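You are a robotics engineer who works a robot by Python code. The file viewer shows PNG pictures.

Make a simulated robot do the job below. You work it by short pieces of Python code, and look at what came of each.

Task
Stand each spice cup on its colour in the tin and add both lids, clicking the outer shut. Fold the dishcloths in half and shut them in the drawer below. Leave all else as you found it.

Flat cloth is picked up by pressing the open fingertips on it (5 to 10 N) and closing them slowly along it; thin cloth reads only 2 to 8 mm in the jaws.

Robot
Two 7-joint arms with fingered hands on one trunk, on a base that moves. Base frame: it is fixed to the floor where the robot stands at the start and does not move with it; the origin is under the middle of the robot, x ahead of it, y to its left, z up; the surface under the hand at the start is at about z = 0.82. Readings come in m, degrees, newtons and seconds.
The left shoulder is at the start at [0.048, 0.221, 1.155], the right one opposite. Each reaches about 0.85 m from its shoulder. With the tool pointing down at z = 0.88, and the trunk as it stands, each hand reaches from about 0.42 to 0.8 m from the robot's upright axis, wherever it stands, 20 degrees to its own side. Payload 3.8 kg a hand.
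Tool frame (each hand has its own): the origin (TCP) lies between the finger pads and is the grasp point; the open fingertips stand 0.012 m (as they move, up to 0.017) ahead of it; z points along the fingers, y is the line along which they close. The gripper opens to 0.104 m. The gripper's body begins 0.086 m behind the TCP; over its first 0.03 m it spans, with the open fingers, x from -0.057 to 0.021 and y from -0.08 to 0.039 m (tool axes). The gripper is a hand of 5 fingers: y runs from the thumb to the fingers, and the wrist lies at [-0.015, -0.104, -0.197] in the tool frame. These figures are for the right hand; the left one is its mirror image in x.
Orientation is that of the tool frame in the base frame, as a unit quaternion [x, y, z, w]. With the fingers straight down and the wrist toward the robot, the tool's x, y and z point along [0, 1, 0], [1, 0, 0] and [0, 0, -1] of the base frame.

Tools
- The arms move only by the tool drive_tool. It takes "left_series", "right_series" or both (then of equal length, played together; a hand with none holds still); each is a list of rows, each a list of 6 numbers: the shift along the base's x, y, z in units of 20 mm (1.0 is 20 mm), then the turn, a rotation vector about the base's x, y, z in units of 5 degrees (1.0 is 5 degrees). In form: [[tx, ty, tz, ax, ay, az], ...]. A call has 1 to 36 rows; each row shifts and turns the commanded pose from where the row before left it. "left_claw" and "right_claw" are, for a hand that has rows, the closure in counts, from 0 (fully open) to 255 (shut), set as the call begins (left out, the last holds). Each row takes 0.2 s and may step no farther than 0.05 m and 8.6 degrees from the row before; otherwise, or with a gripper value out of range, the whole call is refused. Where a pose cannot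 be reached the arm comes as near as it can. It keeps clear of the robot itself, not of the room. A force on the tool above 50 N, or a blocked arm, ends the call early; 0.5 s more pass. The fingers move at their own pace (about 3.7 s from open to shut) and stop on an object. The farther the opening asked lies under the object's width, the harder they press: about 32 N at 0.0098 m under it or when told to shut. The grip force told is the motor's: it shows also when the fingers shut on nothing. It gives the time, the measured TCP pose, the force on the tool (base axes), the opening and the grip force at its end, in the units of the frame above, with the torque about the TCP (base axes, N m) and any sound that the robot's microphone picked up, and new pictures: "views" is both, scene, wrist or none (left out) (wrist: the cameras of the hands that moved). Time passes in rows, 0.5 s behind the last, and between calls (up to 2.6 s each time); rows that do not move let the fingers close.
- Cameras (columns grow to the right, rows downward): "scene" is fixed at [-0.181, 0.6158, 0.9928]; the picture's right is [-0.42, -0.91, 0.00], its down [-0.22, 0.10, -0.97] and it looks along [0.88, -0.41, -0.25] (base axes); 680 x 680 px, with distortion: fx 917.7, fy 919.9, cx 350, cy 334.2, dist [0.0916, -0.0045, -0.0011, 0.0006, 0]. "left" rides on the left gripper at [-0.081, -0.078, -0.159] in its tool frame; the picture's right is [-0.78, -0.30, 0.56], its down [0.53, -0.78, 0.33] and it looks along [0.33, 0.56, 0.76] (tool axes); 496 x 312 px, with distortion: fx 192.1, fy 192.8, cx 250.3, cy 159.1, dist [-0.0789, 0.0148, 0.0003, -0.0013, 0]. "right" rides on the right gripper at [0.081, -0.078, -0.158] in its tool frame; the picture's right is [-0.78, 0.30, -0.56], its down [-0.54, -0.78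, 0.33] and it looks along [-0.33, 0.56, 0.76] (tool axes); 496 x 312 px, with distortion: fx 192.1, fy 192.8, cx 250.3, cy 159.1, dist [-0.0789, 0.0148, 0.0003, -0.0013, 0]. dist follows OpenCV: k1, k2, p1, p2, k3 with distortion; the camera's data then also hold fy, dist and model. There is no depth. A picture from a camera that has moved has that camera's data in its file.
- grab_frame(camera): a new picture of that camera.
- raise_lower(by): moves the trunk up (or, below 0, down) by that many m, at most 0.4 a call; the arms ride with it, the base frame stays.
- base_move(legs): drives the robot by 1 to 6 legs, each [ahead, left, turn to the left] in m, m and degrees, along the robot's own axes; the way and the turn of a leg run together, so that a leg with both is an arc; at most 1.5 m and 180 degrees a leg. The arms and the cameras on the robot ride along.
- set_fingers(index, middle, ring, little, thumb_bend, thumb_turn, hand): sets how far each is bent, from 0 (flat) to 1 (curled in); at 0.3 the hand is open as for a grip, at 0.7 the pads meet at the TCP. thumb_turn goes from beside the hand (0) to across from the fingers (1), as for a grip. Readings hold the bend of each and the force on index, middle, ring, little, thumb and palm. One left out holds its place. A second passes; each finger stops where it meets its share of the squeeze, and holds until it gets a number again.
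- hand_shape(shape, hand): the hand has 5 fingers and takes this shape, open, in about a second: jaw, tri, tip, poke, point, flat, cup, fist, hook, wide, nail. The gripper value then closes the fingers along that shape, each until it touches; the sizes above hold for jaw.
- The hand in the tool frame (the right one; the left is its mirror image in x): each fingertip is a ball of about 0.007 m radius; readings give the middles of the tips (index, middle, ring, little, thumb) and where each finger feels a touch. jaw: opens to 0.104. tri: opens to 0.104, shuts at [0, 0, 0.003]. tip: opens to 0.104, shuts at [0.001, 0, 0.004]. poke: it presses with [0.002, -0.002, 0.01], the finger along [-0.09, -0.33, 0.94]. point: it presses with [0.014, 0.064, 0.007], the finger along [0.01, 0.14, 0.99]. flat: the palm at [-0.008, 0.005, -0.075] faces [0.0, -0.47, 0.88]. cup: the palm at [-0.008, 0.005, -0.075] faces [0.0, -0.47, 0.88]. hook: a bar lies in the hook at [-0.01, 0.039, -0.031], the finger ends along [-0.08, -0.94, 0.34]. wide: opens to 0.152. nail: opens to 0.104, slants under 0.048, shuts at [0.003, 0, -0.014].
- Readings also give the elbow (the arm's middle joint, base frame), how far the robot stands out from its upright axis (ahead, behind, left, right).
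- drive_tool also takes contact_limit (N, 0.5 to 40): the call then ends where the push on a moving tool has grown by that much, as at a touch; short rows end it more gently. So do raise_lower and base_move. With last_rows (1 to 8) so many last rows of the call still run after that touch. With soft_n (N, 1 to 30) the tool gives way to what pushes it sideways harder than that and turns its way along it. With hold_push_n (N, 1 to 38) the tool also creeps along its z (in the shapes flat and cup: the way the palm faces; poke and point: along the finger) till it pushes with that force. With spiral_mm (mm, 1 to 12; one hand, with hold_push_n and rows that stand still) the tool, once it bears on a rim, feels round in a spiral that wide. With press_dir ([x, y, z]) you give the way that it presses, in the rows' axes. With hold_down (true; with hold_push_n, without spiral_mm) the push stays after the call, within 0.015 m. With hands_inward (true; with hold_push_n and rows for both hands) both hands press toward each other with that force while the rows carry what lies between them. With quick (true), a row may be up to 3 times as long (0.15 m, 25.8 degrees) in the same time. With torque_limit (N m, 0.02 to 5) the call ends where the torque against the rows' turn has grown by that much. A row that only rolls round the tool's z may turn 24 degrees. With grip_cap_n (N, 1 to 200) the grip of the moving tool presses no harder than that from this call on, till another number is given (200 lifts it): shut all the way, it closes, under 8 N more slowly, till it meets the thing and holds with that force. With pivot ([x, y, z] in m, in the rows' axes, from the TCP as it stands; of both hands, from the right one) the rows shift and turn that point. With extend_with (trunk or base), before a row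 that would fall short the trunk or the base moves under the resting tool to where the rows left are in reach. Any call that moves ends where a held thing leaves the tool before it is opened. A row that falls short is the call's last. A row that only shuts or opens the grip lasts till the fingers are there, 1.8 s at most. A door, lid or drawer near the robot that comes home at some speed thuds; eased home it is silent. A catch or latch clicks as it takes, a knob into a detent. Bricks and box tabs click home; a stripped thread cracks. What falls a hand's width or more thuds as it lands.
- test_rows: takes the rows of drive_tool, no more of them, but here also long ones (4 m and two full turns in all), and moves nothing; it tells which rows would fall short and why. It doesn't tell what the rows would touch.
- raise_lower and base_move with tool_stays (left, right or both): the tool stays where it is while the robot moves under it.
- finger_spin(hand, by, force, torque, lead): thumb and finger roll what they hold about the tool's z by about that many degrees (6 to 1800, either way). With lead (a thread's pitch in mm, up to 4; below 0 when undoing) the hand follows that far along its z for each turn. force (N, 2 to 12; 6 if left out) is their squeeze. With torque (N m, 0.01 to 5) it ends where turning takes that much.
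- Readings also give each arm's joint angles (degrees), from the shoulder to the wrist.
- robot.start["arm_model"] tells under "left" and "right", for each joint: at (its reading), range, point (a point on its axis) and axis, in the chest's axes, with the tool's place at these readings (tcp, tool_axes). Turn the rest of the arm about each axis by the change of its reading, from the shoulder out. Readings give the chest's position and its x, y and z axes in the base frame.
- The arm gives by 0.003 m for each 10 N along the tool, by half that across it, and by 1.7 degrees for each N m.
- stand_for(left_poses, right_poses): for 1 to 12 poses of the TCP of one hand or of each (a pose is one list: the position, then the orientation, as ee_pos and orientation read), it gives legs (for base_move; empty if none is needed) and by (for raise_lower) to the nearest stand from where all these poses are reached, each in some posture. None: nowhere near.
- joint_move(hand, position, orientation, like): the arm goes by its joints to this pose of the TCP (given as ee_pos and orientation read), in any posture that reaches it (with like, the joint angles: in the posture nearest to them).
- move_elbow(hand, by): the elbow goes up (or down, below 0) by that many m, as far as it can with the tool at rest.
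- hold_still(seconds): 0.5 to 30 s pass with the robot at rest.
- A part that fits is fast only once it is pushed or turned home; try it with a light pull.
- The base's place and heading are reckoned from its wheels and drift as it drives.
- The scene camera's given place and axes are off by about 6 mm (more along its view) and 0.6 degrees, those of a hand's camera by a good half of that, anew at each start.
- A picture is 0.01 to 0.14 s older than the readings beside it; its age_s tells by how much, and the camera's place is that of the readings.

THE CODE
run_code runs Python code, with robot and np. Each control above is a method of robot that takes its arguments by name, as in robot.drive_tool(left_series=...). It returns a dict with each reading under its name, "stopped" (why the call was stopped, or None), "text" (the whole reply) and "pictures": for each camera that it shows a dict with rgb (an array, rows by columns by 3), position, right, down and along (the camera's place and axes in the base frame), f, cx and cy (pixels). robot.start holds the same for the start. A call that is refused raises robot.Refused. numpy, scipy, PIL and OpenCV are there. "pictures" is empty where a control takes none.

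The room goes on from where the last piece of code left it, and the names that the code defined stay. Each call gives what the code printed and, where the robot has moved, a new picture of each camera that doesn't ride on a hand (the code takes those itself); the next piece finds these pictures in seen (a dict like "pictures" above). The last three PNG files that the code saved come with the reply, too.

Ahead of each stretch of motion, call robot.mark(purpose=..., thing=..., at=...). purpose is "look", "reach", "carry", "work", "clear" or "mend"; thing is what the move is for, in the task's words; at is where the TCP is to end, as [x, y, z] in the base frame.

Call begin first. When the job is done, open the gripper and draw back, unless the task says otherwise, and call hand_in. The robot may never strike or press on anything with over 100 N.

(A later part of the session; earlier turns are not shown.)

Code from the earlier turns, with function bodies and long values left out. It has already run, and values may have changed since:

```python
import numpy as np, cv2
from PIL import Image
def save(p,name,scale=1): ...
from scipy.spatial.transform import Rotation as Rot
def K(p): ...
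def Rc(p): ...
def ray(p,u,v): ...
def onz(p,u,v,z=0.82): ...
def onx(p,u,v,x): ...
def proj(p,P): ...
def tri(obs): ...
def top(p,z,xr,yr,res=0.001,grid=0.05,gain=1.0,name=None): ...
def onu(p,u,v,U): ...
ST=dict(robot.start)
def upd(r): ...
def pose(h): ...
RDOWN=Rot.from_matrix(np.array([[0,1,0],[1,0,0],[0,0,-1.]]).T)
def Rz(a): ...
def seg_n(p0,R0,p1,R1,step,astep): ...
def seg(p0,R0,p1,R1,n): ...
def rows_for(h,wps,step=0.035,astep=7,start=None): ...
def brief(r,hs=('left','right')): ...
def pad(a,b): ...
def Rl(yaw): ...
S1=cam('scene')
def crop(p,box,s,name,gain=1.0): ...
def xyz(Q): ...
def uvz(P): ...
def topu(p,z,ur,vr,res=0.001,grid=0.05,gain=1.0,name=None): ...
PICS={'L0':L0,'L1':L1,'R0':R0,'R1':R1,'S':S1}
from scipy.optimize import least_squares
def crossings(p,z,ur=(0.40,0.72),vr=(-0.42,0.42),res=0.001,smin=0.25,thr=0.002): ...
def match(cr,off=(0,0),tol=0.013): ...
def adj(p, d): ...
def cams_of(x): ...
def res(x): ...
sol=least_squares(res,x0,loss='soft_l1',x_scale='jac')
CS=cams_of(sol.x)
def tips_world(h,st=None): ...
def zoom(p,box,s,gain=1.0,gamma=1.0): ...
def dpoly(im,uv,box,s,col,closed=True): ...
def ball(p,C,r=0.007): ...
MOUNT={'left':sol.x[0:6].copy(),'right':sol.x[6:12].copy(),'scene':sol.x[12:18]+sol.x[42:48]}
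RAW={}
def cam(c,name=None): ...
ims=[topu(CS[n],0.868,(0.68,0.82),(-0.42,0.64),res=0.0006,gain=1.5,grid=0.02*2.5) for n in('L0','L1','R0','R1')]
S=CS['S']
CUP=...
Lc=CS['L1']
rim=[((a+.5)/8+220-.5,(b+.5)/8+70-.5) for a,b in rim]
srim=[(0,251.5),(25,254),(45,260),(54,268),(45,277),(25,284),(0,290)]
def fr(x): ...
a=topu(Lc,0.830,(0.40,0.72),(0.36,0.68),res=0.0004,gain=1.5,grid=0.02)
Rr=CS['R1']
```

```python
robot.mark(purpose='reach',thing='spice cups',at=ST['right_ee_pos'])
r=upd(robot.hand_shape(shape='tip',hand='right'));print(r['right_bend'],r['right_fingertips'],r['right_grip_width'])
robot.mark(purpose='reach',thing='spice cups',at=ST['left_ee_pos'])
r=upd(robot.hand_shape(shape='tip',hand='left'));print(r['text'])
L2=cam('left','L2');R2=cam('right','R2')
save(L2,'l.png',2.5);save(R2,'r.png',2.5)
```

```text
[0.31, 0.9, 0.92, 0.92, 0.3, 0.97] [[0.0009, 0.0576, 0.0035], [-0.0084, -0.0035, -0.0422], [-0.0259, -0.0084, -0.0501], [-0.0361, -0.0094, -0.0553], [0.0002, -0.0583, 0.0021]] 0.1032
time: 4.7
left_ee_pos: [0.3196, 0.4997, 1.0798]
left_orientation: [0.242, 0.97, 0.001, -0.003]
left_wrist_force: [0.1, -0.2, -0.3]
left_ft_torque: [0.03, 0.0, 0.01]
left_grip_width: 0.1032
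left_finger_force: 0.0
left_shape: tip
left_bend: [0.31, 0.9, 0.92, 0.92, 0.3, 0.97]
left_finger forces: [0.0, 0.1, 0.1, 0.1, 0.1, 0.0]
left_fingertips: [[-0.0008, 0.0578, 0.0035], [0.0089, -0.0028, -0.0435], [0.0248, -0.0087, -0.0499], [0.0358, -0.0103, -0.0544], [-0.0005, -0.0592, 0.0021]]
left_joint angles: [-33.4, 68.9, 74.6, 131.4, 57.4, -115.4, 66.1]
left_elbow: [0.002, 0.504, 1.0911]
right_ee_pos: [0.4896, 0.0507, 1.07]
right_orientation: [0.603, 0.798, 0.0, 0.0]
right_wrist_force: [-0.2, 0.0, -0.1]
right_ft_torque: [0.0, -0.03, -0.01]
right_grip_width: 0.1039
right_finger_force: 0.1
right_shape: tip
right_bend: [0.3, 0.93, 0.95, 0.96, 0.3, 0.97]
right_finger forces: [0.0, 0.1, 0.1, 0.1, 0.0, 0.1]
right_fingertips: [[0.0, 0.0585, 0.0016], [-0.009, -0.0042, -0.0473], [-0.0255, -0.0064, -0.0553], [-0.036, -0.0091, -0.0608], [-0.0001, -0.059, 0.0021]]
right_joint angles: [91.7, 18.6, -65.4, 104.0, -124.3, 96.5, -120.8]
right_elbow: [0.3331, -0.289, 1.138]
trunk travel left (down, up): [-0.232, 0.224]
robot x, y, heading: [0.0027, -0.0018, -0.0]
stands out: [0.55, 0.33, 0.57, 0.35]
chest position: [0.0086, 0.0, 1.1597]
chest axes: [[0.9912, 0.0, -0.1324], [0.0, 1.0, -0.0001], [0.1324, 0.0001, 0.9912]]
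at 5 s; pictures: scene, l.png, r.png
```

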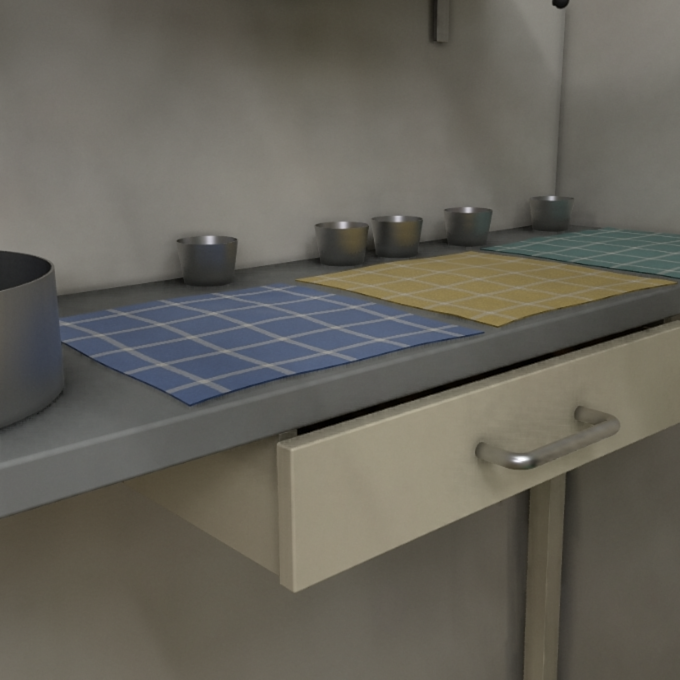

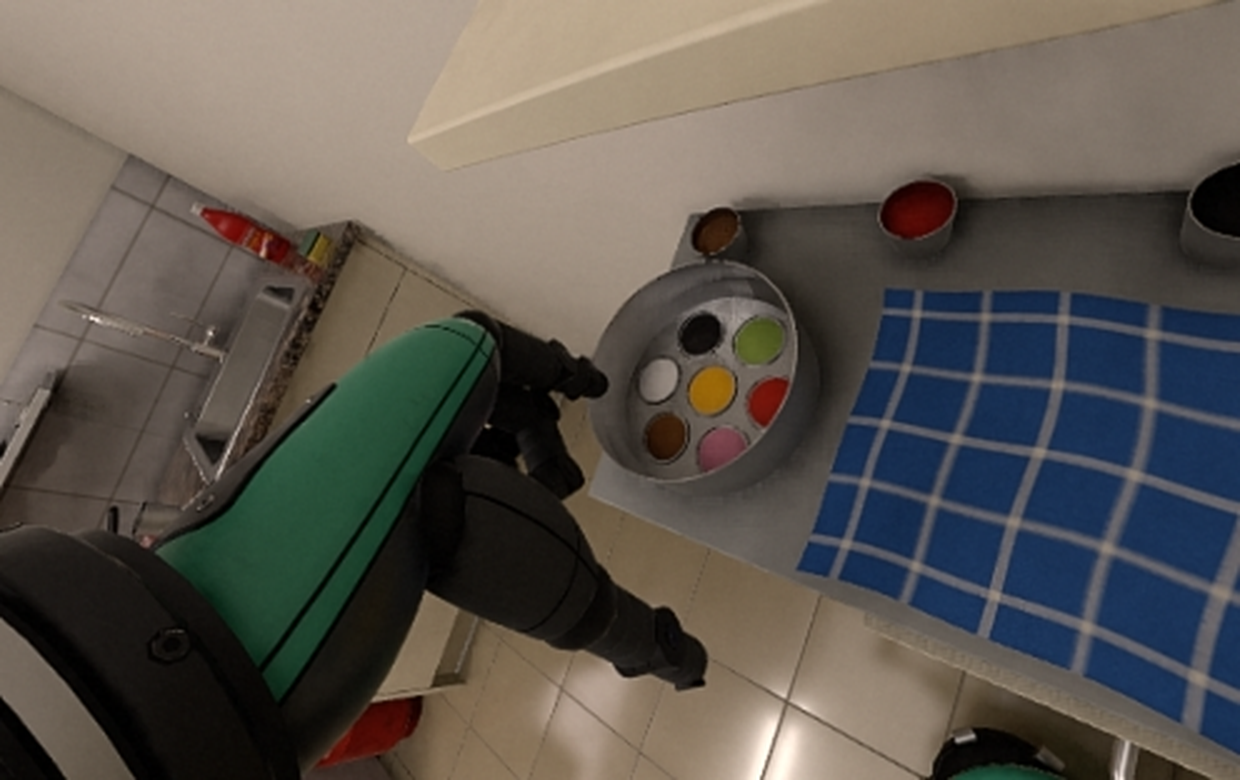

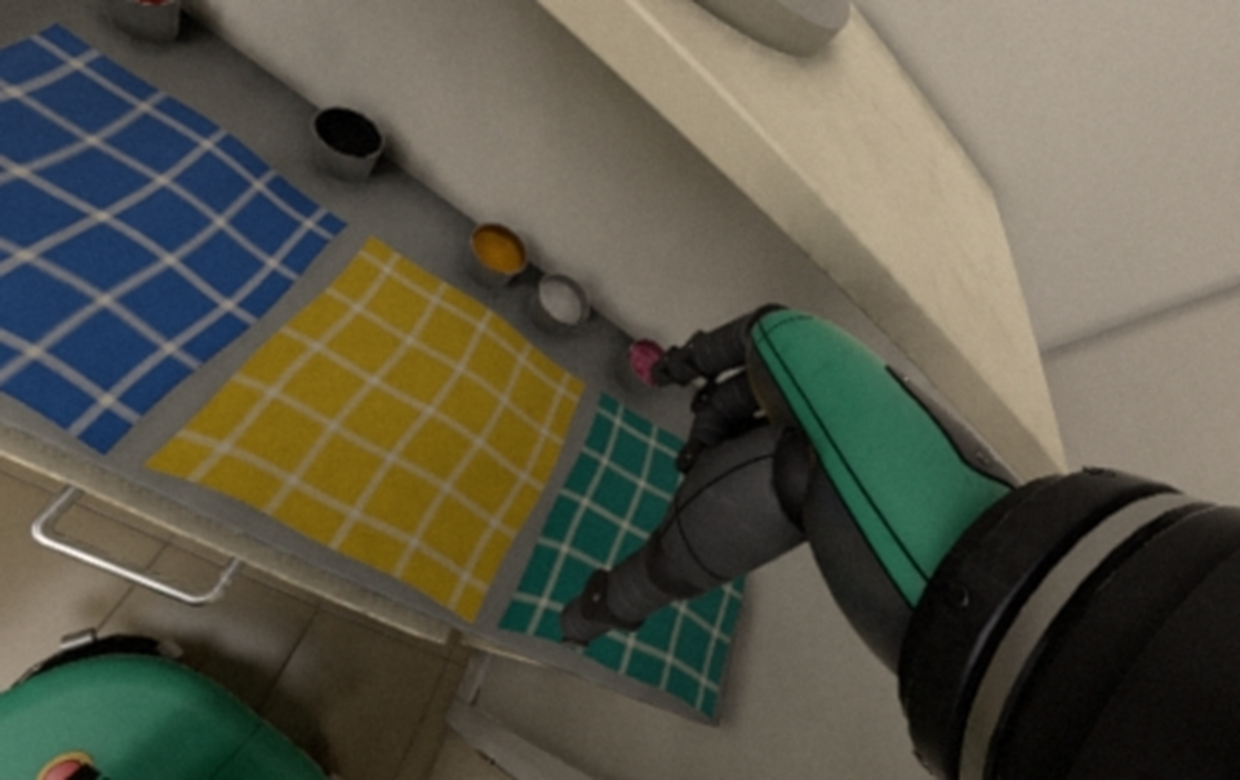

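```python
a=topu(R2,0.0,(-0.1,0.9),(-0.9,0.5),res=0.002,gain=2.0,grid=0.1)
b=topu(L2,0.0,(-0.3,0.9),(0.0,2.2),res=0.0024,gain=1.6,grid=0.1)
Image.fromarray(np.hstack([b[:500],a[:500]])).save('c.png')
Image.fromarray(zoom(R2,(140,200,340,312),6,2.0,0.8)).save('r.png')
print('elbow',uvz(ST['right_elbow']))
for q in[(718,728),(745,600)]:print('counter end',uvz(onz(R2,q[0]/2.5,q[1]/2.5,0.827)))
for q in[(1160,325),(1150,285)]:print('counter end',uvz(onz(CS['R0'],872/2.5,728/2.5,0.827)))
print('corner',uvz(onu(S,560,170,0.771)),uvz(onu(S,566,30,0.771)),uvz(onu(R2,1045/2.5,353/2.5,0.771)),uvz(onu(R2,1235/2.5,288/2.5,0.771)),uvz(onu(CS['R0'],885/2.5,352/2.5,0.771)),uvz(onu(CS['R0'],1235/2.5,198/2.5,0.771)))
```

```text
elbow [ 0.2405 -0.3696  1.138 ]
counter end [ 0.4241 -0.4061  0.827 ]
counter end [ 0.557  -0.4115  0.827 ]
counter end [ 0.4269 -0.4043  0.827 ]
counter end [ 0.4269 -0.4043  0.827 ]
corner [ 0.771  -0.4134  0.8976] [ 0.771  -0.4091  1.0766] [ 0.771  -0.4143  1.152 ] [ 0.771  -0.4147  1.2749] [ 0.771  -0.4104  0.8884] [ 0.771  -0.4067  1.1488]
at 5 s; pictures: c.png, r.png
```

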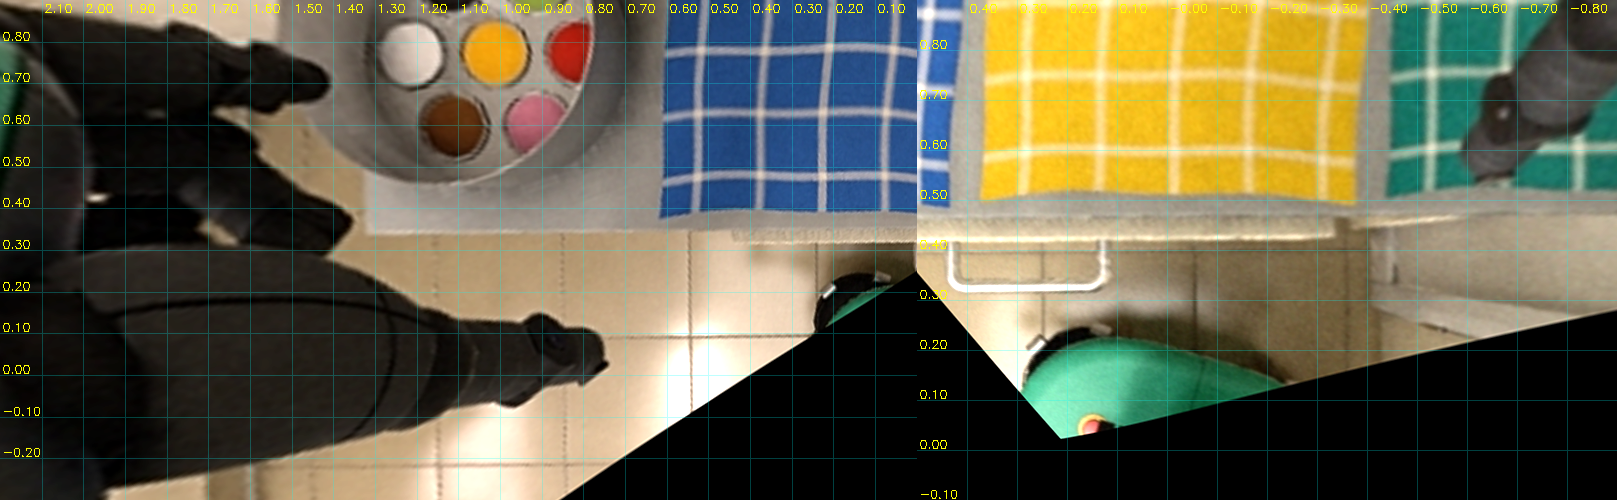

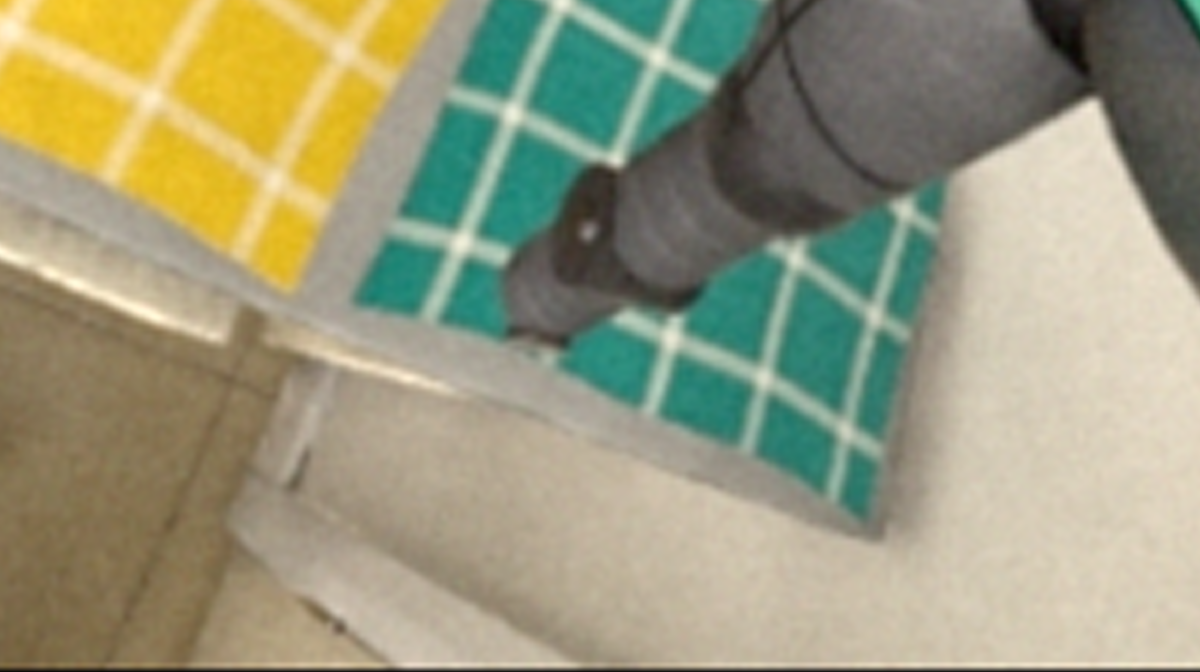

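```python
AM=robot.start['arm_model']
def rotm(a,t):
    a=np.array(a,float);a/=np.linalg.norm(a);Kx=np.array([[0,-a[2],a[1]],[a[2],0,-a[0]],[-a[1],a[0],0]])
    return np.eye(3)+np.sin(t)*Kx+(1-np.cos(t))*Kx@Kx
def fk(h,q):
    m=AM[h];R=np.eye(3);t=np.zeros(3);pts=[];ax=[]
    for i in range(7):
        p=np.array(m['point'][i]);a=np.array(m['axis'][i])
        pts.append(R@p+t);ax.append(R@a)
        Ri=rotm(a,np.radians(q[i]-m['at'][i]));t=R@(p-Ri@p)+t;R=R@Ri
    return R@np.array(m['tcp'])+t,R@np.array(m['tool_axes']).T,np.array(pts),np.array(ax)
def chest_now(): return np.array(ST['chest position']),np.array(ST['chest axes']).T
def chest_at(ub,vb,hd,dz=0):
    R=Rz(hd+16).as_matrix();C0=np.array(robot.start['chest axes']).T
    return xyz([ub,vb,0])+R@np.array([0.006,0.002,1.1594+dz]),R@C0
def ik(h,ch,P,R,q0,wreg=0.02,iters=60,qref=None):
    c,C=ch;Pt=C.T@(np.array(P)-c);Rt=C.T@R.as_matrix();q=np.array(q0,float);rg=np.array(AM[h]['range'])
    for it in range(iters):
        p,Rm,pts,ax=fk(h,q)
        e=np.r_[Pt-p,0.2*Rot.from_matrix(Rt@Rm.T).as_rotvec()]
        J=np.vstack([np.cross(ax,p-pts).T,0.2*ax.T])
        Jp=J.T@np.linalg.inv(J@J.T+1e-4*np.eye(6))
        mid=rg.mean(1);half=(rg[:,1]-rg[:,0])/2;s=(q-mid)/half
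        g=-wreg*s**5*3
        dq=Jp@e+(np.eye(7)-Jp@J)@g*(it<iters-10)
        dq*=min(1,0.3/np.abs(dq).max()) if np.abs(dq).max()>0 else 1
        q=np.clip(q+np.degrees(dq),rg[:,0]+2,rg[:,1]-2)
    p,Rm,pts,ax=fk(h,q)
    return q,np.linalg.norm(Pt-p),np.degrees(Rot.from_matrix(Rt@Rm.T).magnitude()),uvz(pts@C.T+c)
def Rg(h,psi,al=0,be=0):
    # psi: yaw of thumb->finger line from +u; al: lean of the hand toward its index side; be: lean toward the thumb side
    s=1 if h=='right' else -1
    return Rz(16+psi)*RDOWN*Rot.from_euler('y',-s*al,degrees=True)*Rot.from_euler('x',-be,degrees=True)
for h,psi in(('left',-90),('right',90)):
    print(h,uvz(Rg(h,psi,30).apply([0,0,-1.])),uvz(Rg(h,psi,0,20).apply([0,0,-1.])))
p,Rm,pts,_=fk('left',ST['left_joint angles']);c,C=chest_now();print(C@p+c,ST['left_ee_pos'],C@pts[3]+c,ST['left_elbow'])
TIN=np.array([0.557,0.521]);ANG={'white':90,'black':30,'green':-30,'red':-90,'pink':-150,'brown':150}
SPOT={k:TIN+0.066*np.array([np.cos(np.radians(a)),np.sin(np.radians(a))]) for k,a in ANG.items()};SPOT['yellow']=TIN.copy()
def tryseq(h,ch,seq,q0):
    q=q0
    for nm,(u,v,z),R in seq:
        q,e,ea,pts=ik(h,ch,xyz([u,v,z]),R,q,iters=80)
        print('%-14s'%nm,'err %.3f %.1f'%(e,ea),q.round(0),'elb',pts[3].round(2),'wr',pts[5].round(2))
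Z=0.86
for stand in[(0.08,0.02,-35),(0.1,0.03,-28)]:
    print(stand);ch=chest_at(*stand)
    h='left'
    tryseq(h,ch,[('mid',(0.55,0.2,0.95),Rg(h,-40,20))]+[x for k,ps,al in(('yellow',-30,28),('white',0,28),('black',-60,28),('green',-120,28),('pink',-60,14)) for x in((k+' pick',(*CUP[k],Z),Rg(h,-90,al)),(k+' place',(*SPOT[k],Z),Rg(h,ps,al)))],ST['left_joint angles'])
```

```text
left [-0.5    0.     0.866] [0.     0.342  0.9397]
right [-0.5    0.     0.866] [-0.     -0.342   0.9397]
[0.3193 0.4996 1.0796] [0.3196, 0.4997, 1.0798] [0.0024 0.5037 1.0903] [0.002, 0.504, 1.0911]
(0.08, 0.02, -35)
mid            err 0.087 14.4 [-35.  26.  59. 142.  49. -87. -10.] elb [0.2  0.39 0.96] wr [0.48 0.28 1.1 ]
yellow pick    err 0.000 0.0 [ 13.  65.  -9. 106.  70. -49. -48.] elb [0.43 0.37 1.03] wr [0.65 0.12 1.04]
yellow place   err 0.000 0.0 [-31.  12.  83. 113.  62. -71. -65.] elb [0.16 0.35 0.94] wr [0.43 0.5  1.04]
white pick     err 0.000 0.0 [ 24.  37.  -6. 102.  49. -68. -51.] elb [0.42 0.27 0.94] wr [0.64 0.05 1.04]
white place    err 0.000 0.0 [-26.  16.  82. 110.  36. -70. -37.] elb [0.19 0.35 0.92] wr [0.45 0.51 1.04]
black pick     err 0.000 0.0 [-10.  47.  35. 102.  78. -69. -80.] elb [0.35 0.38 0.97] wr [0.65 0.29 1.04]
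black place    err 0.000 0.0 [ -30.   33.   84.   82.   82.  -83. -101.] elb [0.24 0.41 0.97] wr [0.49 0.6  1.04]
green pick     err 0.000 0.0 [ 67.   3. -35.  45.  32. -52. -43.] elb [0.46 0.02 1.03] wr [ 0.65 -0.24  1.04]
green place    err 0.000 0.0 [ -37.   57.   68.   56.  103. -109. -150.] elb [0.32 0.44 1.05] wr [0.6  0.62 1.04]
pink pick      err 0.000 0.0 [ 55.  36. -38.  78.  62. -64. -39.] elb [0.5  0.19 1.  ] wr [ 0.69 -0.07  1.06]
pink place     err 0.033 4.5 [  79.  145. -110.  103.  149.  -47. -112.] elb [0.18 0.46 1.22] wr [0.44 0.54 1.04]
(0.1, 0.03, -28)
mid            err 0.098 15.9 [-34.  39.  48. 142.  46. -86.   0.] elb [0.23 0.44 0.98] wr [0.49 0.28 1.1 ]
yellow pick    err 0.000 0.0 [ 31.  58. -27. 105.  65. -52. -46.] elb [0.44 0.37 1.01] wr [0.65 0.12 1.04]
yellow place   err 0.000 0.0 [  62.  140. -104.  119.   27.   -1.   32.] elb [0.19 0.47 1.27] wr [0.43 0.5  1.04]
white pick     err 0.000 0.0 [ 61.  56. -62. 100.  62. -45. -29.] elb [0.49 0.34 1.06] wr [0.64 0.05 1.04]
white place    err 0.000 0.0 [ 50. 135. -98. 115.  14. -20.  75.] elb [0.24 0.47 1.29] wr [0.45 0.51 1.04]
black pick     err 0.000 0.0 [-12. 112. -16. 103. -13.  17.  63.] elb [0.43 0.42 1.24] wr [0.65 0.29 1.04]
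black place    err 0.000 0.0 [ 49. 125. -98.  89.  18.  37.  30.] elb [0.28 0.48 1.26] wr [0.49 0.6  1.04]
green pick     err 0.311 27.3 [-64. 145.  58.  68.  74. -24.   8.] elb [0.53 0.22 1.22] wr [ 0.74 -0.03  1.16]
green place    err 0.000 0.0 [ -33.   58.   59.   65.  107. -105. -145.] elb [0.3  0.47 1.04] wr [0.6  0.62 1.04]
pink pick      err 0.000 0.0 [ 60.  25. -45.  73.  60. -64. -39.] elb [0.5  0.19 1.01] wr [ 0.69 -0.07  1.06]
pink place     err 0.013 1.9 [  87.  145. -107.  109.  134.  -49. -100.] elb [0.14 0.48 1.19] wr [0.43 0.56 1.05]
at 5 s; pictures: none, as the robot has not moved
```

```python
def ik_sw(h,ch,P,R,elb,q0,iters=80):
    # IK with a wished elbow place (base frame)
    c,C=ch;rg=np.array(AM[h]['range']);Pt=C.T@(np.array(P)-c);Rt=C.T@R.as_matrix();E=C.T@(np.array(elb)-c)
    def f(q):
        p,Rm,pts,_=fk(h,q);return np.r_[(p-Pt)*100,20*Rot.from_matrix(Rt@Rm.T).as_rotvec(),(pts[3]-E)*1.0]
    s=least_squares(f,np.clip(q0,rg[:,0]+1.1,rg[:,1]-1.1),bounds=(rg[:,0]+1,rg[:,1]-1))
    p,Rm,pts,_=fk(h,s.x);return s.x,np.linalg.norm(s.fun[:6])/100,pts@C.T+c
ch=chest_now();q0=np.array(ST['right_joint angles'])
for P,yaw in(((0.36,-0.10,0.88),20),((0.36,-0.12,0.88),0),((0.33,-0.12,0.80),20)):
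  for nm,qs in(('flip',[0,20,-20,130,-150,90,-150]),('norm',[0,20,-20,130,30,-90,30])):
    q,e,pts=ik_sw('right',ch,P,Rl(yaw),(0.0,-0.3,0.88),qs);print(P,yaw,nm,q.round(0),round(e,4),'elb',pts[3],'wr',pts[5])
q1,e,pts=ik_sw('right',ch,(0.36,-0.10,0.88),Rl(20),(0.0,-0.3,0.88),[0,20,-20,130,30,-90,30])
c,C=ch
for s in np.linspace(0,1,11):
    p,Rm,pts,_=fk('right',q0+(q1-q0)*s);print(round(s,1),'tcp',uvz(C@p+c).round(3),'elb',uvz(C@pts[3]+c).round(3),'wr',uvz(C@pts[5]+c).round(3),'idx',uvz(C@(p+Rm@[0,0.065,0])+c).round(3))
```

```text
(0.36, -0.1, 0.88) 20 flip [  11.   26.  -25.  143. -163.   97. -158.] 0.0095 elb [ 0.0903 -0.3385  0.8889] wr [ 0.2795 -0.1464  1.078 ]
(0.36, -0.1, 0.88) 20 norm [   5.   12.  -20.  143.    8. -100.    9.] 0.0096 elb [ 0.0621 -0.2737  0.8662] wr [ 0.2796 -0.1462  1.078 ]
(0.36, -0.12, 0.88) 0 flip [  27.   41.  -42.  143. -163.  103. -122.] 0.0136 elb [ 0.1462 -0.3992  0.9429] wr [ 0.2723 -0.1268  1.0782]
(0.36, -0.12, 0.88) 0 norm [   5.   11.  -25.  143.   -8. -105.   24.] 0.0136 elb [ 0.0635 -0.2656  0.8649] wr [ 0.2724 -0.1266  1.0783]
(0.33, -0.12, 0.8) 20 flip [  34.   65.  -66.  143. -163.   67. -120.] 0.0036 elb [ 0.1237 -0.4753  1.0288] wr [ 0.2415 -0.1695  0.9967]
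(0.33, -0.12, 0.8) 20 norm [-16.  20. -17. 143.   7. -78.   8.] 0.0036 elb [-0.0349 -0.3132  0.8885] wr [ 0.241  -0.1691  0.996 ]
0.0 tcp [ 0.484 -0.086  1.07 ] elb [ 0.241 -0.369  1.138] wr [ 0.38  -0.101  1.268] idx [ 0.549 -0.086  1.07 ]
0.1 tcp [0.438 0.027 1.075] elb [ 0.236 -0.366  1.097] wr [ 0.37  -0.103  1.244] idx [0.502 0.036 1.068]
0.2 tcp [0.385 0.098 1.141] elb [ 0.226 -0.361  1.057] wr [ 0.359 -0.109  1.222] idx [0.445 0.116 1.123]
0.3 tcp [0.358 0.103 1.236] elb [ 0.211 -0.355  1.019] wr [ 0.348 -0.118  1.202] idx [0.409 0.135 1.212]
0.4 tcp [0.372 0.047 1.315] elb [ 0.19  -0.347  0.983] wr [ 0.335 -0.129  1.183] idx [0.411 0.095 1.293]
0.5 tcp [ 0.42  -0.044  1.34 ] elb [ 0.165 -0.338  0.951] wr [ 0.322 -0.142  1.164] idx [0.447 0.014 1.331]
0.6 tcp [ 0.473 -0.137  1.294] elb [ 0.135 -0.328  0.924] wr [ 0.307 -0.157  1.146] idx [ 0.497 -0.078  1.306]
0.7 tcp [ 0.502 -0.203  1.193] elb [ 0.101 -0.317  0.901] wr [ 0.291 -0.172  1.128] idx [ 0.533 -0.154  1.222]
0.8 tcp [ 0.488 -0.23   1.067] elb [ 0.064 -0.305  0.883] wr [ 0.272 -0.188  1.11 ] idx [ 0.532 -0.198  1.101]
0.9 tcp [ 0.425 -0.222  0.953] elb [ 0.025 -0.293  0.872] wr [ 0.251 -0.203  1.093] idx [ 0.484 -0.206  0.976]
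1.0 tcp [ 0.326 -0.195  0.878] elb [-0.016 -0.28   0.866] wr [ 0.228 -0.218  1.078] idx [ 0.39  -0.19   0.876]
at 5 s; pictures: none, as the robot has not moved
```

```python
def hand_caps(h,w=0.072):
    t=w/2+0.007
    fingers=[([(0,t,.005),(.002,t+.004,-.017),(.006,min(t+.006,.054),-.043),(.012,.028,-.088)],[.007,.008,.009,.011]),
      ([(0,-t,.005),(0,-t-.007,-.022),(0,-.055,-.06),(0,-.055,-.11)],[.007,.009,.013,.02]),
      ([(-.01,.03,-.088),(-.01,.028,-.04),(-.009,.005,-.032),(-.009,-.004,-.047)],[.01,.009,.008,.007]),
      ([(-.028,.028,-.088),(-.028,.026,-.043),(-.027,.003,-.038)],[.01,.009,.008]),
      ([(-.047,.02,-.09),(-.044,.018,-.05),(-.04,0,-.046)],[.011,.009,.008]),
      ([(-.042,.015,-.1),(-.042,-.06,-.1),(.006,-.06,-.1),(.006,.02,-.1)],[.016]*4),
      ([(-.015,-.055,-.13),(-.015,-.104,-.197)],[.042,.055]),
      ([(.081,-.078,-.158),(.04,-.08,-.165)],[.025,.02])]
    P=[];Rr=[];I=[]
    for j,(pts,rs) in enumerate(fingers):
        pts=np.array(pts)
        for i in range(len(pts)-1):
            for s in np.linspace(0,1,5):P.append(pts[i]+(pts[i+1]-pts[i])*s);Rr.append(rs[i]+(rs[i+1]-rs[i])*s);I.append(j)
    P=np.array(P)
    if h=='left':P[:,0]*=-1
    return P,np.array(Rr),np.array(I)
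PART=['index','thumb','middle','ring','little','palm','wrist','camera']
def dbox(Q,lo,hi):
    d=np.maximum(np.maximum(np.array(lo)-Q,Q-np.array(hi)),0);return np.linalg.norm(d,axis=1)
def room(Q):
    rho=np.hypot(Q[:,0]-TIN[0],Q[:,1]-TIN[1])
    return {'wall':0.771-Q[:,0],'side':dbox(Q,(0.28,-2,0),(1,-0.41,3)),'frame':dbox(Q,(0.26,-0.5,0),(0.34,-0.38,3)),'door':Q[:,1]+0.41,'shelf':dbox(Q,(0.527,-0.235,1.167),(0.8,0.455,1.188)),
      'bracket':np.minimum(dbox(Q,(0.75,-0.18,1.055),(0.8,-0.155,1.17)),dbox(Q,(0.75,0.388,1.055),(0.8,0.412,1.17))),
      'counter':dbox(Q,(0.405,-0.41,0.69),(0.8,0.625,0.827)),'tin':np.hypot(np.maximum(np.abs(rho-0.102)-0.001,0),np.maximum(Q[:,2]-0.899,0))}
def clear(h,P,R,w=0.072,cups=(),arm=None):
    C,rr,I=hand_caps(h,w);Q=uvz(np.array(P)+R.apply(C));nm=[PART[i] for i in I]
    if arm is not None:
        e,wr=arm;Q=np.vstack([Q,[e+(wr-e)*s for s in np.linspace(0,1,8)]]);rr=np.r_[rr,np.linspace(.06,.05,8)];nm+=['forearm']*8
    D=room(Q)
    for k,c in cups:
        rho=np.hypot(Q[:,0]-c[0],Q[:,1]-c[1]);zt=c[2] if len(c)>2 else 0.867
        D[k]=np.hypot(np.maximum(rho-(0.028-0.14*np.clip(zt-Q[:,2],0,.04)),0),np.maximum(Q[:,2]-zt,0))
    return {k:(round(float((d-rr).min()),4),nm[int(np.argmin(d-rr))]) for k,d in D.items()}
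def near(D,lim=0.03): return {k:v for k,v in D.items() if v[0]<lim}
for P,yaw in(((0.36,-0.10,0.88),20),((0.33,-0.12,0.80),20),((0.33,-0.17,0.74),20),((0.32,-0.15,0.70),30),((0.30,-0.15,0.66),30)):
    q1,e,pts=ik_sw('right',ch,P,Rl(yaw),(0.0,-0.26,0.85),[0,20,-20,130,30,-90,30]);worst={}
    for s in np.linspace(0.05,1,20):
        p,Rm,pt,_=fk('right',q0+(q1-q0)*s)
        D=clear('right',C@p+c,Rot.from_matrix(C@Rm),0.104,arm=(uvz(C@pt[3]+c),uvz(C@pt[5]+c)))
        for k,v in D.items():
            if k not in worst or v[0]<worst[k][0]:worst[k]=v+(round(s,2),)
    print(P,q1.round(0),round(e,4),pts[3],near(worst,0.12))
```

```text
(0.36, -0.1, 0.88) [   2.    5.  -19.  143.    3. -101.    1.] 0.0096 [ 0.0489 -0.2376  0.8616] {'side': (-0.0008, 'forearm', np.float64(0.05)), 'frame': (-0.0358, 'forearm', np.float64(0.05)), 'door': (-0.0163, 'forearm', np.float64(0.05)), 'shelf': (-0.0077, 'index', np.float64(0.75)), 'counter': (0.0417, 'index', np.float64(1.0))}
(0.33, -0.12, 0.8) [-18.  12. -15. 143.   4. -79.   0.] 0.0036 [-0.0501 -0.2736  0.883 ] {'side': (-0.0007, 'forearm', np.float64(0.05)), 'frame': (-0.0352, 'forearm', np.float64(0.05)), 'door': (-0.0177, 'forearm', np.float64(0.05)), 'shelf': (0.0071, 'index', np.float64(0.65)), 'counter': (0.0025, 'index', np.float64(0.95))}
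(0.33, -0.17, 0.74) [-26.   9.  -3. 136.  14. -66. -12.] 0.0 [-0.0866 -0.2662  0.8977] {'side': (-0.0003, 'forearm', np.float64(0.05)), 'frame': (-0.0349, 'forearm', np.float64(0.05)), 'door': (-0.0171, 'forearm', np.float64(0.05)), 'shelf': (0.0047, 'index', np.float64(0.65)), 'counter': (-0.0029, 'index', np.float64(0.9))}
(0.32, -0.15, 0.7) [-26.  10.  -5. 130.  19. -60. -23.] 0.0 [-0.0876 -0.2699  0.8989] {'side': (-0.0004, 'forearm', np.float64(0.05)), 'frame': (-0.0349, 'forearm', np.float64(0.05)), 'door': (-0.0173, 'forearm', np.float64(0.05)), 'shelf': (-0.007, 'index', np.float64(0.6)), 'counter': (-0.009, 'index', np.float64(0.9))}
(0.3, -0.15, 0.66) [-30.  11.  -6. 125.  20. -52. -24.] 0.0 [-0.1026 -0.2753  0.9086] {'side': (-0.0003, 'forearm', np.float64(0.05)), 'frame': (-0.0348, 'forearm', np.float64(0.05)), 'door': (-0.0175, 'forearm', np.float64(0.05)), 'shelf': (0.0067, 'index', np.float64(0.55)), 'counter': (-0.0087, 'index', np.float64(0.9))}
at 5 s; pictures: none, as the robot has not moved
```

```python
def check(h,wps,w=0.072,cups=(),n=6,lim=0.03,start=None):
    p,R=pose(h) if start is None else start;worst={}
    for j,wp in enumerate(wps):
        p1=np.array(wp[0]);R1=wp[1] if wp[1] is not None else R;rv=(R1*R.inv()).as_rotvec()
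        for s in np.linspace(0,1,n+1)[1:]:
            for k,v in clear(h,p+(p1-p)*s,Rot.from_rotvec(rv*s)*R,w,cups).items():
                if k not in worst or v[0]<worst[k][0]:worst[k]=v+(round(float(j+s),2),)
        p,R=p1,R1
    return near(worst,lim)
wps=[((0.385,0.40,0.90),Rg('left',-46,20))]
print(check('left',wps,lim=0.08))
lr=rows_for('left',wps,astep=8)
t=robot.test_rows(left_series=lr);print(t['text'].split('\n')[0])
robot.mark(purpose='reach',thing='yellow spice cup',at=[0.385,0.40,0.90])
r=upd(robot.drive_tool(left_series=lr,left_claw=85));brief(r);print(r['left_fingertips'],r['left_bend'])
L3=cam('left','L3');S3=cam('scene','S3')
save(L3,'l.png',2.5);Image.fromarray(zoom(S3,(60,0,460,340),3,1.6,0.7)).save('s.png')
```

```text
{'shelf': (0.0429, 'palm', 0.17), 'counter': (0.0613, 'index', 1.0)}
every row is in reach
t 7.5 stopped None
left [0.3861, 0.4005, 0.8998] [0.852, 0.494, 0.147, -0.089] F [0.2, 0.1, -0.1] T [-0.03, 0.02, 0.0] w 0.0684 gf 0.1 ff [0.0, 0.1, 0.0, 0.0, 0.1, 0.0] j [-45.8, 58.1, 49.8, 134.7, 61.4, -57.5, -16.0] elb [-0.0489, 0.4808, 1.059]
right [0.4898, 0.0508, 1.0698] [0.603, 0.798, -0.001, -0.001] F [0.0, 0.2, -0.2] T [-0.02, -0.02, -0.01] w 0.1039 gf 0.0 ff [0.0, 0.0, 0.0, 0.1, 0.0, 0.0] j [91.7, 18.6, -65.4, 104.0, -124.3, 96.5, -120.8] elb [0.3331, -0.289, 1.138]
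left joints allow a turn about the tool's z of: [200.0, -40.0]
[[-0.0011, 0.0419, 0.0039], [0.01, -0.0029, -0.0473], [0.0252, -0.0061, -0.0559], [0.0366, -0.0087, -0.0616], [-0.0006, -0.0417, 0.0035]] [0.43, 0.93, 0.95, 0.96, 0.43, 1.0]
at 8 s; pictures: scene, l.png, s.png
```

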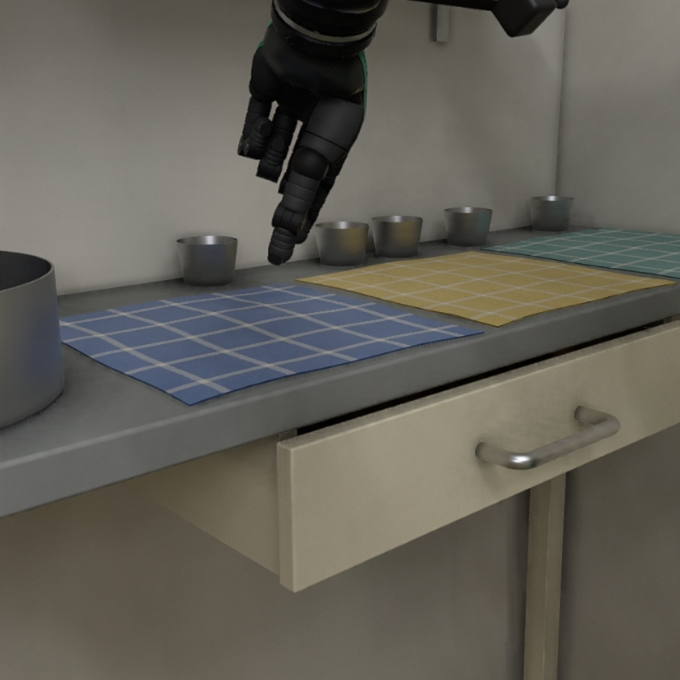

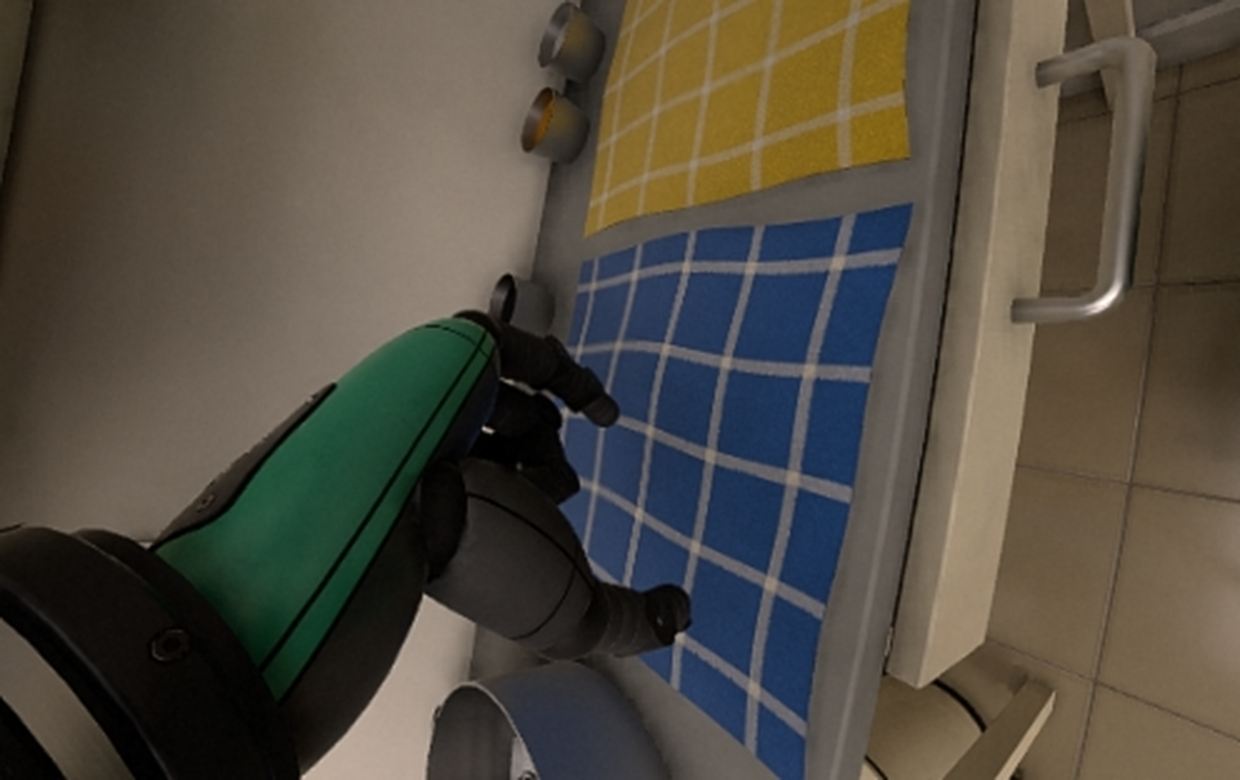

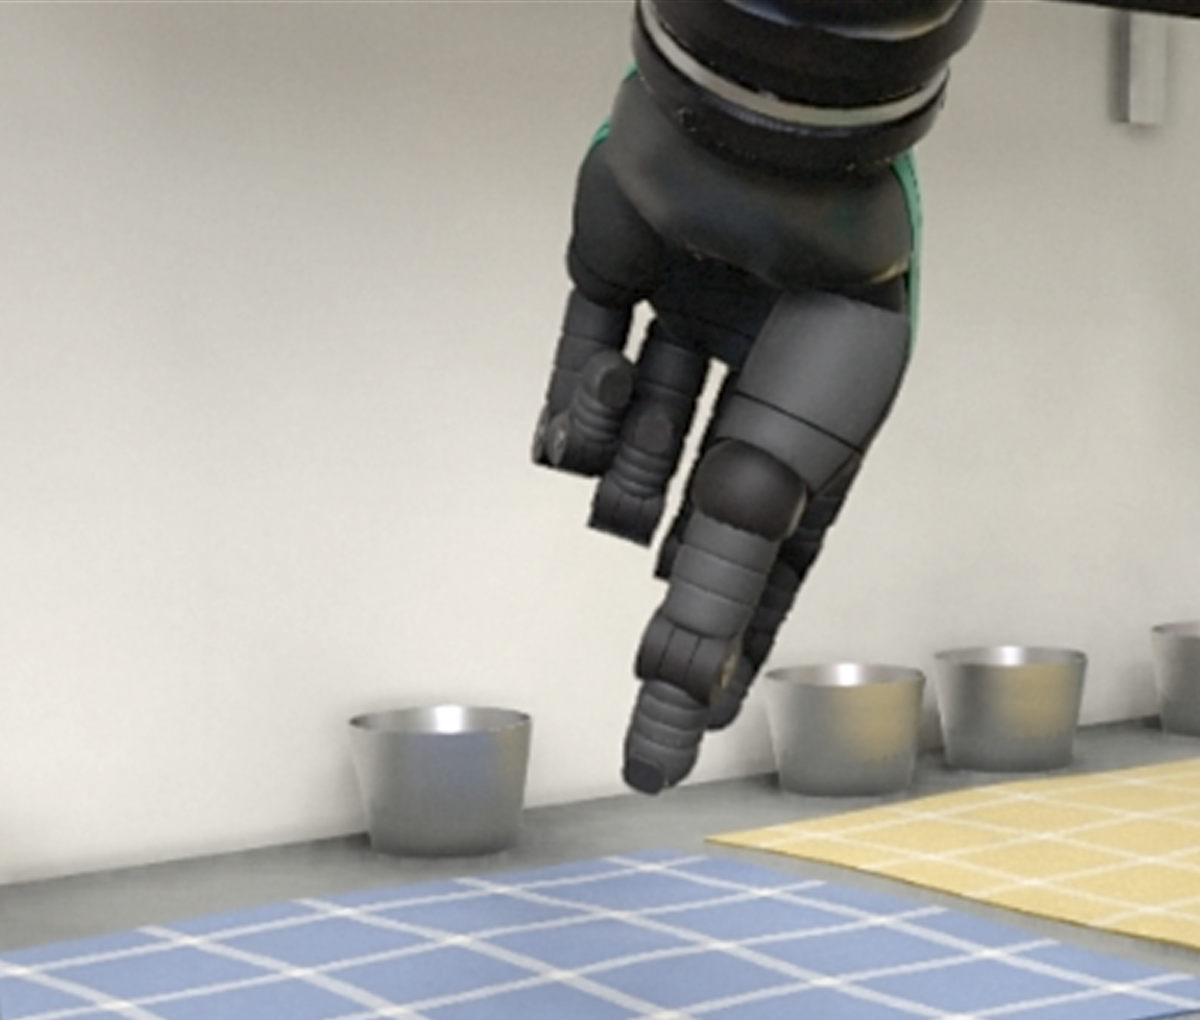

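```python
def overlay_hand(p,h,box,s,w,gain=1.6,gamma=0.7):
    im=zoom(p,box,s,gain,gamma);C,rr,I=hand_caps(h,w);P,R=pose(h);W=P+R.apply(C)
    cols=[(255,0,0),(0,255,0),(0,128,255),(255,255,0),(255,0,255),(0,255,255),(255,128,0),(255,255,255)]
    for k,(X,r_,i) in enumerate(zip(W,rr,I)):
        if k%5 in(0,4):dpoly(im,ball(p,X,r_),box,s,cols[i])
    return im
Image.fromarray(overlay_hand(S3,'left',(200,0,600,290),3,0.069)).save('s.png')
Image.fromarray(overlay_hand(L3,'left',(140,100,300,290),6,0.069)).save('l.png')
```

```text
at 8 s; pictures: s.png, l.png
```

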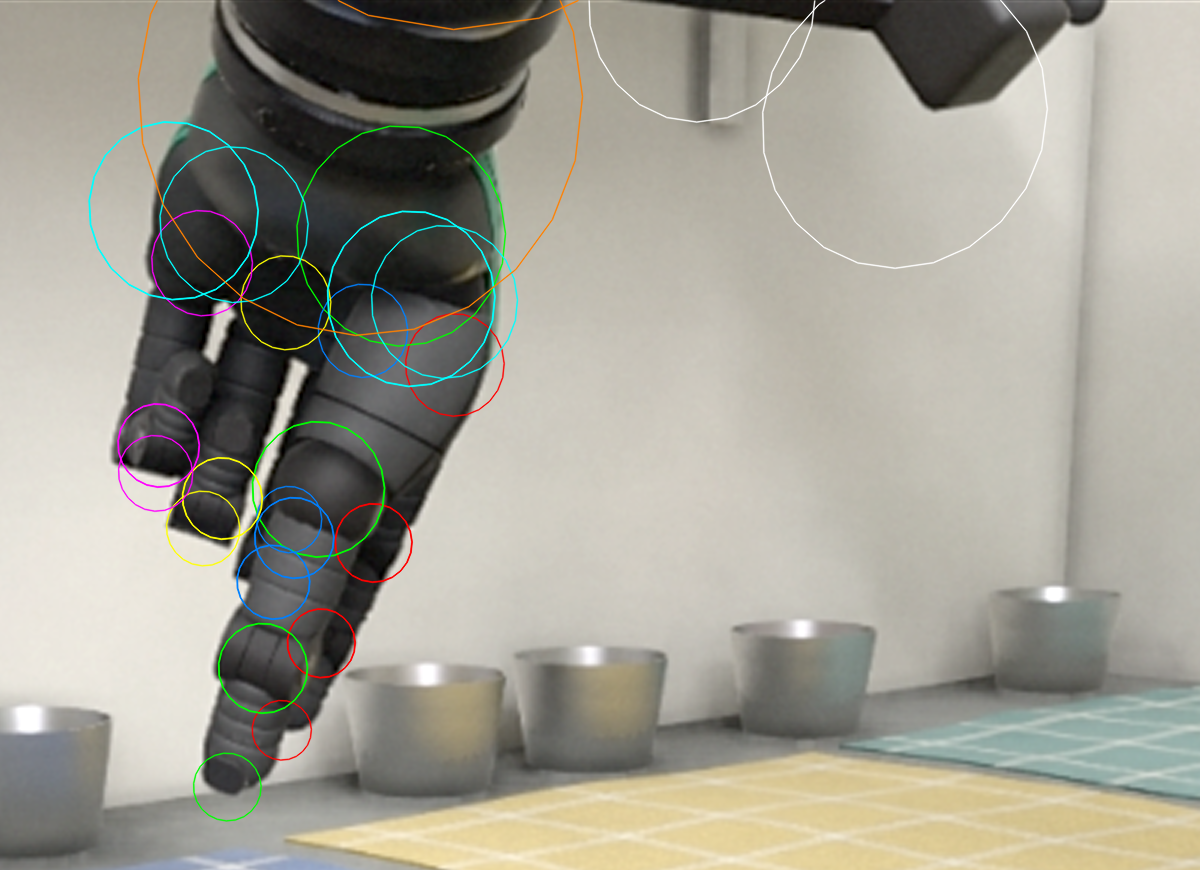

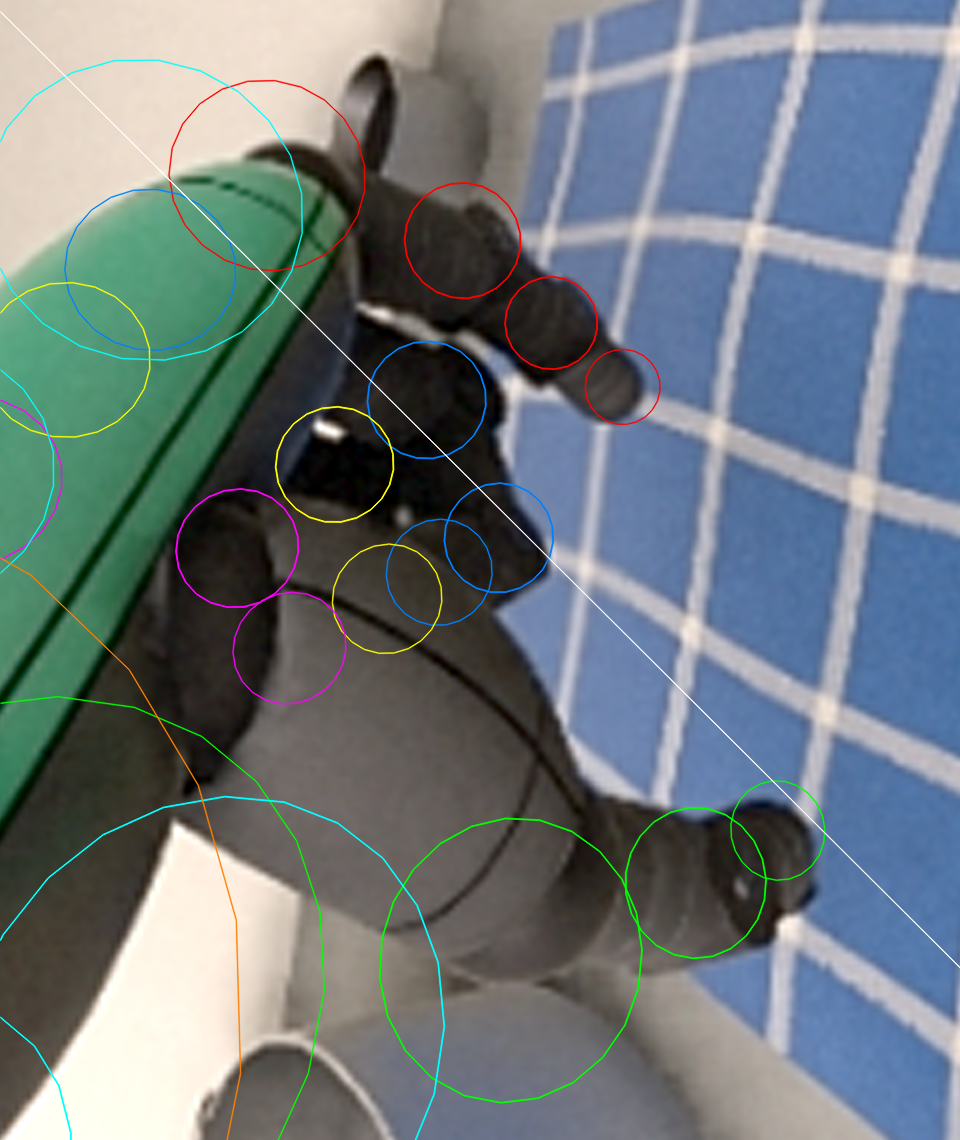

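```python
def base_now():
    x,y,hd=ST['robot x, y, heading'];q=uvz([x,y,0]);return q[0],q[1],hd-16
def leg_to(ub,vb,hd):
    x,y,h0=ST['robot x, y, heading'];T=xyz([ub,vb,0]);dh=hd+16-h0
    d=Rz(-(h0+dh/2)).apply([T[0]-x,T[1]-y,0]);a=np.radians(dh)/2;k=a/np.sin(a) if abs(a)>1e-6 else 1
    return [float(d[0]*k),float(d[1]*k),float(dh)]
leg=leg_to(-0.005,0.12,-32);print(leg)
robot.mark(purpose='reach',thing='yellow spice cup',at=list(map(float,xyz([0.53,0.26,0.90]))))
r=upd(robot.base_move(legs=[leg]));brief(r);print(base_now(),ST['stands out'])
L4=cam('left','L4');R4=cam('right','R4');save(R4,'r.png',2.5)
```

```text
[-0.05648371084463806, 0.10935345765244141, -16.0]
t 9.5 stopped None
left [0.4396, 0.3954, 0.8998] [0.913, 0.371, 0.158, -0.066] F [0.1, 0.0, -0.2] T [-0.02, 0.0, 0.0] w 0.0684 gf 0.0 ff [0.1, 0.0, 0.1, 0.1, 0.0, 0.0] j [-45.8, 58.0, 49.8, 134.7, 61.3, -57.4, -15.8] elb [0.0438, 0.5932, 1.0591]
right [0.4421, 0.0307, 1.0702] [0.709, 0.705, 0.0, 0.0] F [-0.4, 0.5, 0.4] T [-0.08, -0.02, -0.04] w 0.104 gf 0.1 ff [0.1, 0.0, 0.0, 0.0, 0.0, 0.1] j [91.7, 18.7, -65.4, 104.1, -124.3, 96.5, -120.8] elb [0.1979, -0.2529, 1.138]
(np.float64(-0.008232981731263057), np.float64(0.12438789334904217), -32.2) [0.55, 0.36, 0.55, 0.36]
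at 9 s; pictures: scene, r.png
```

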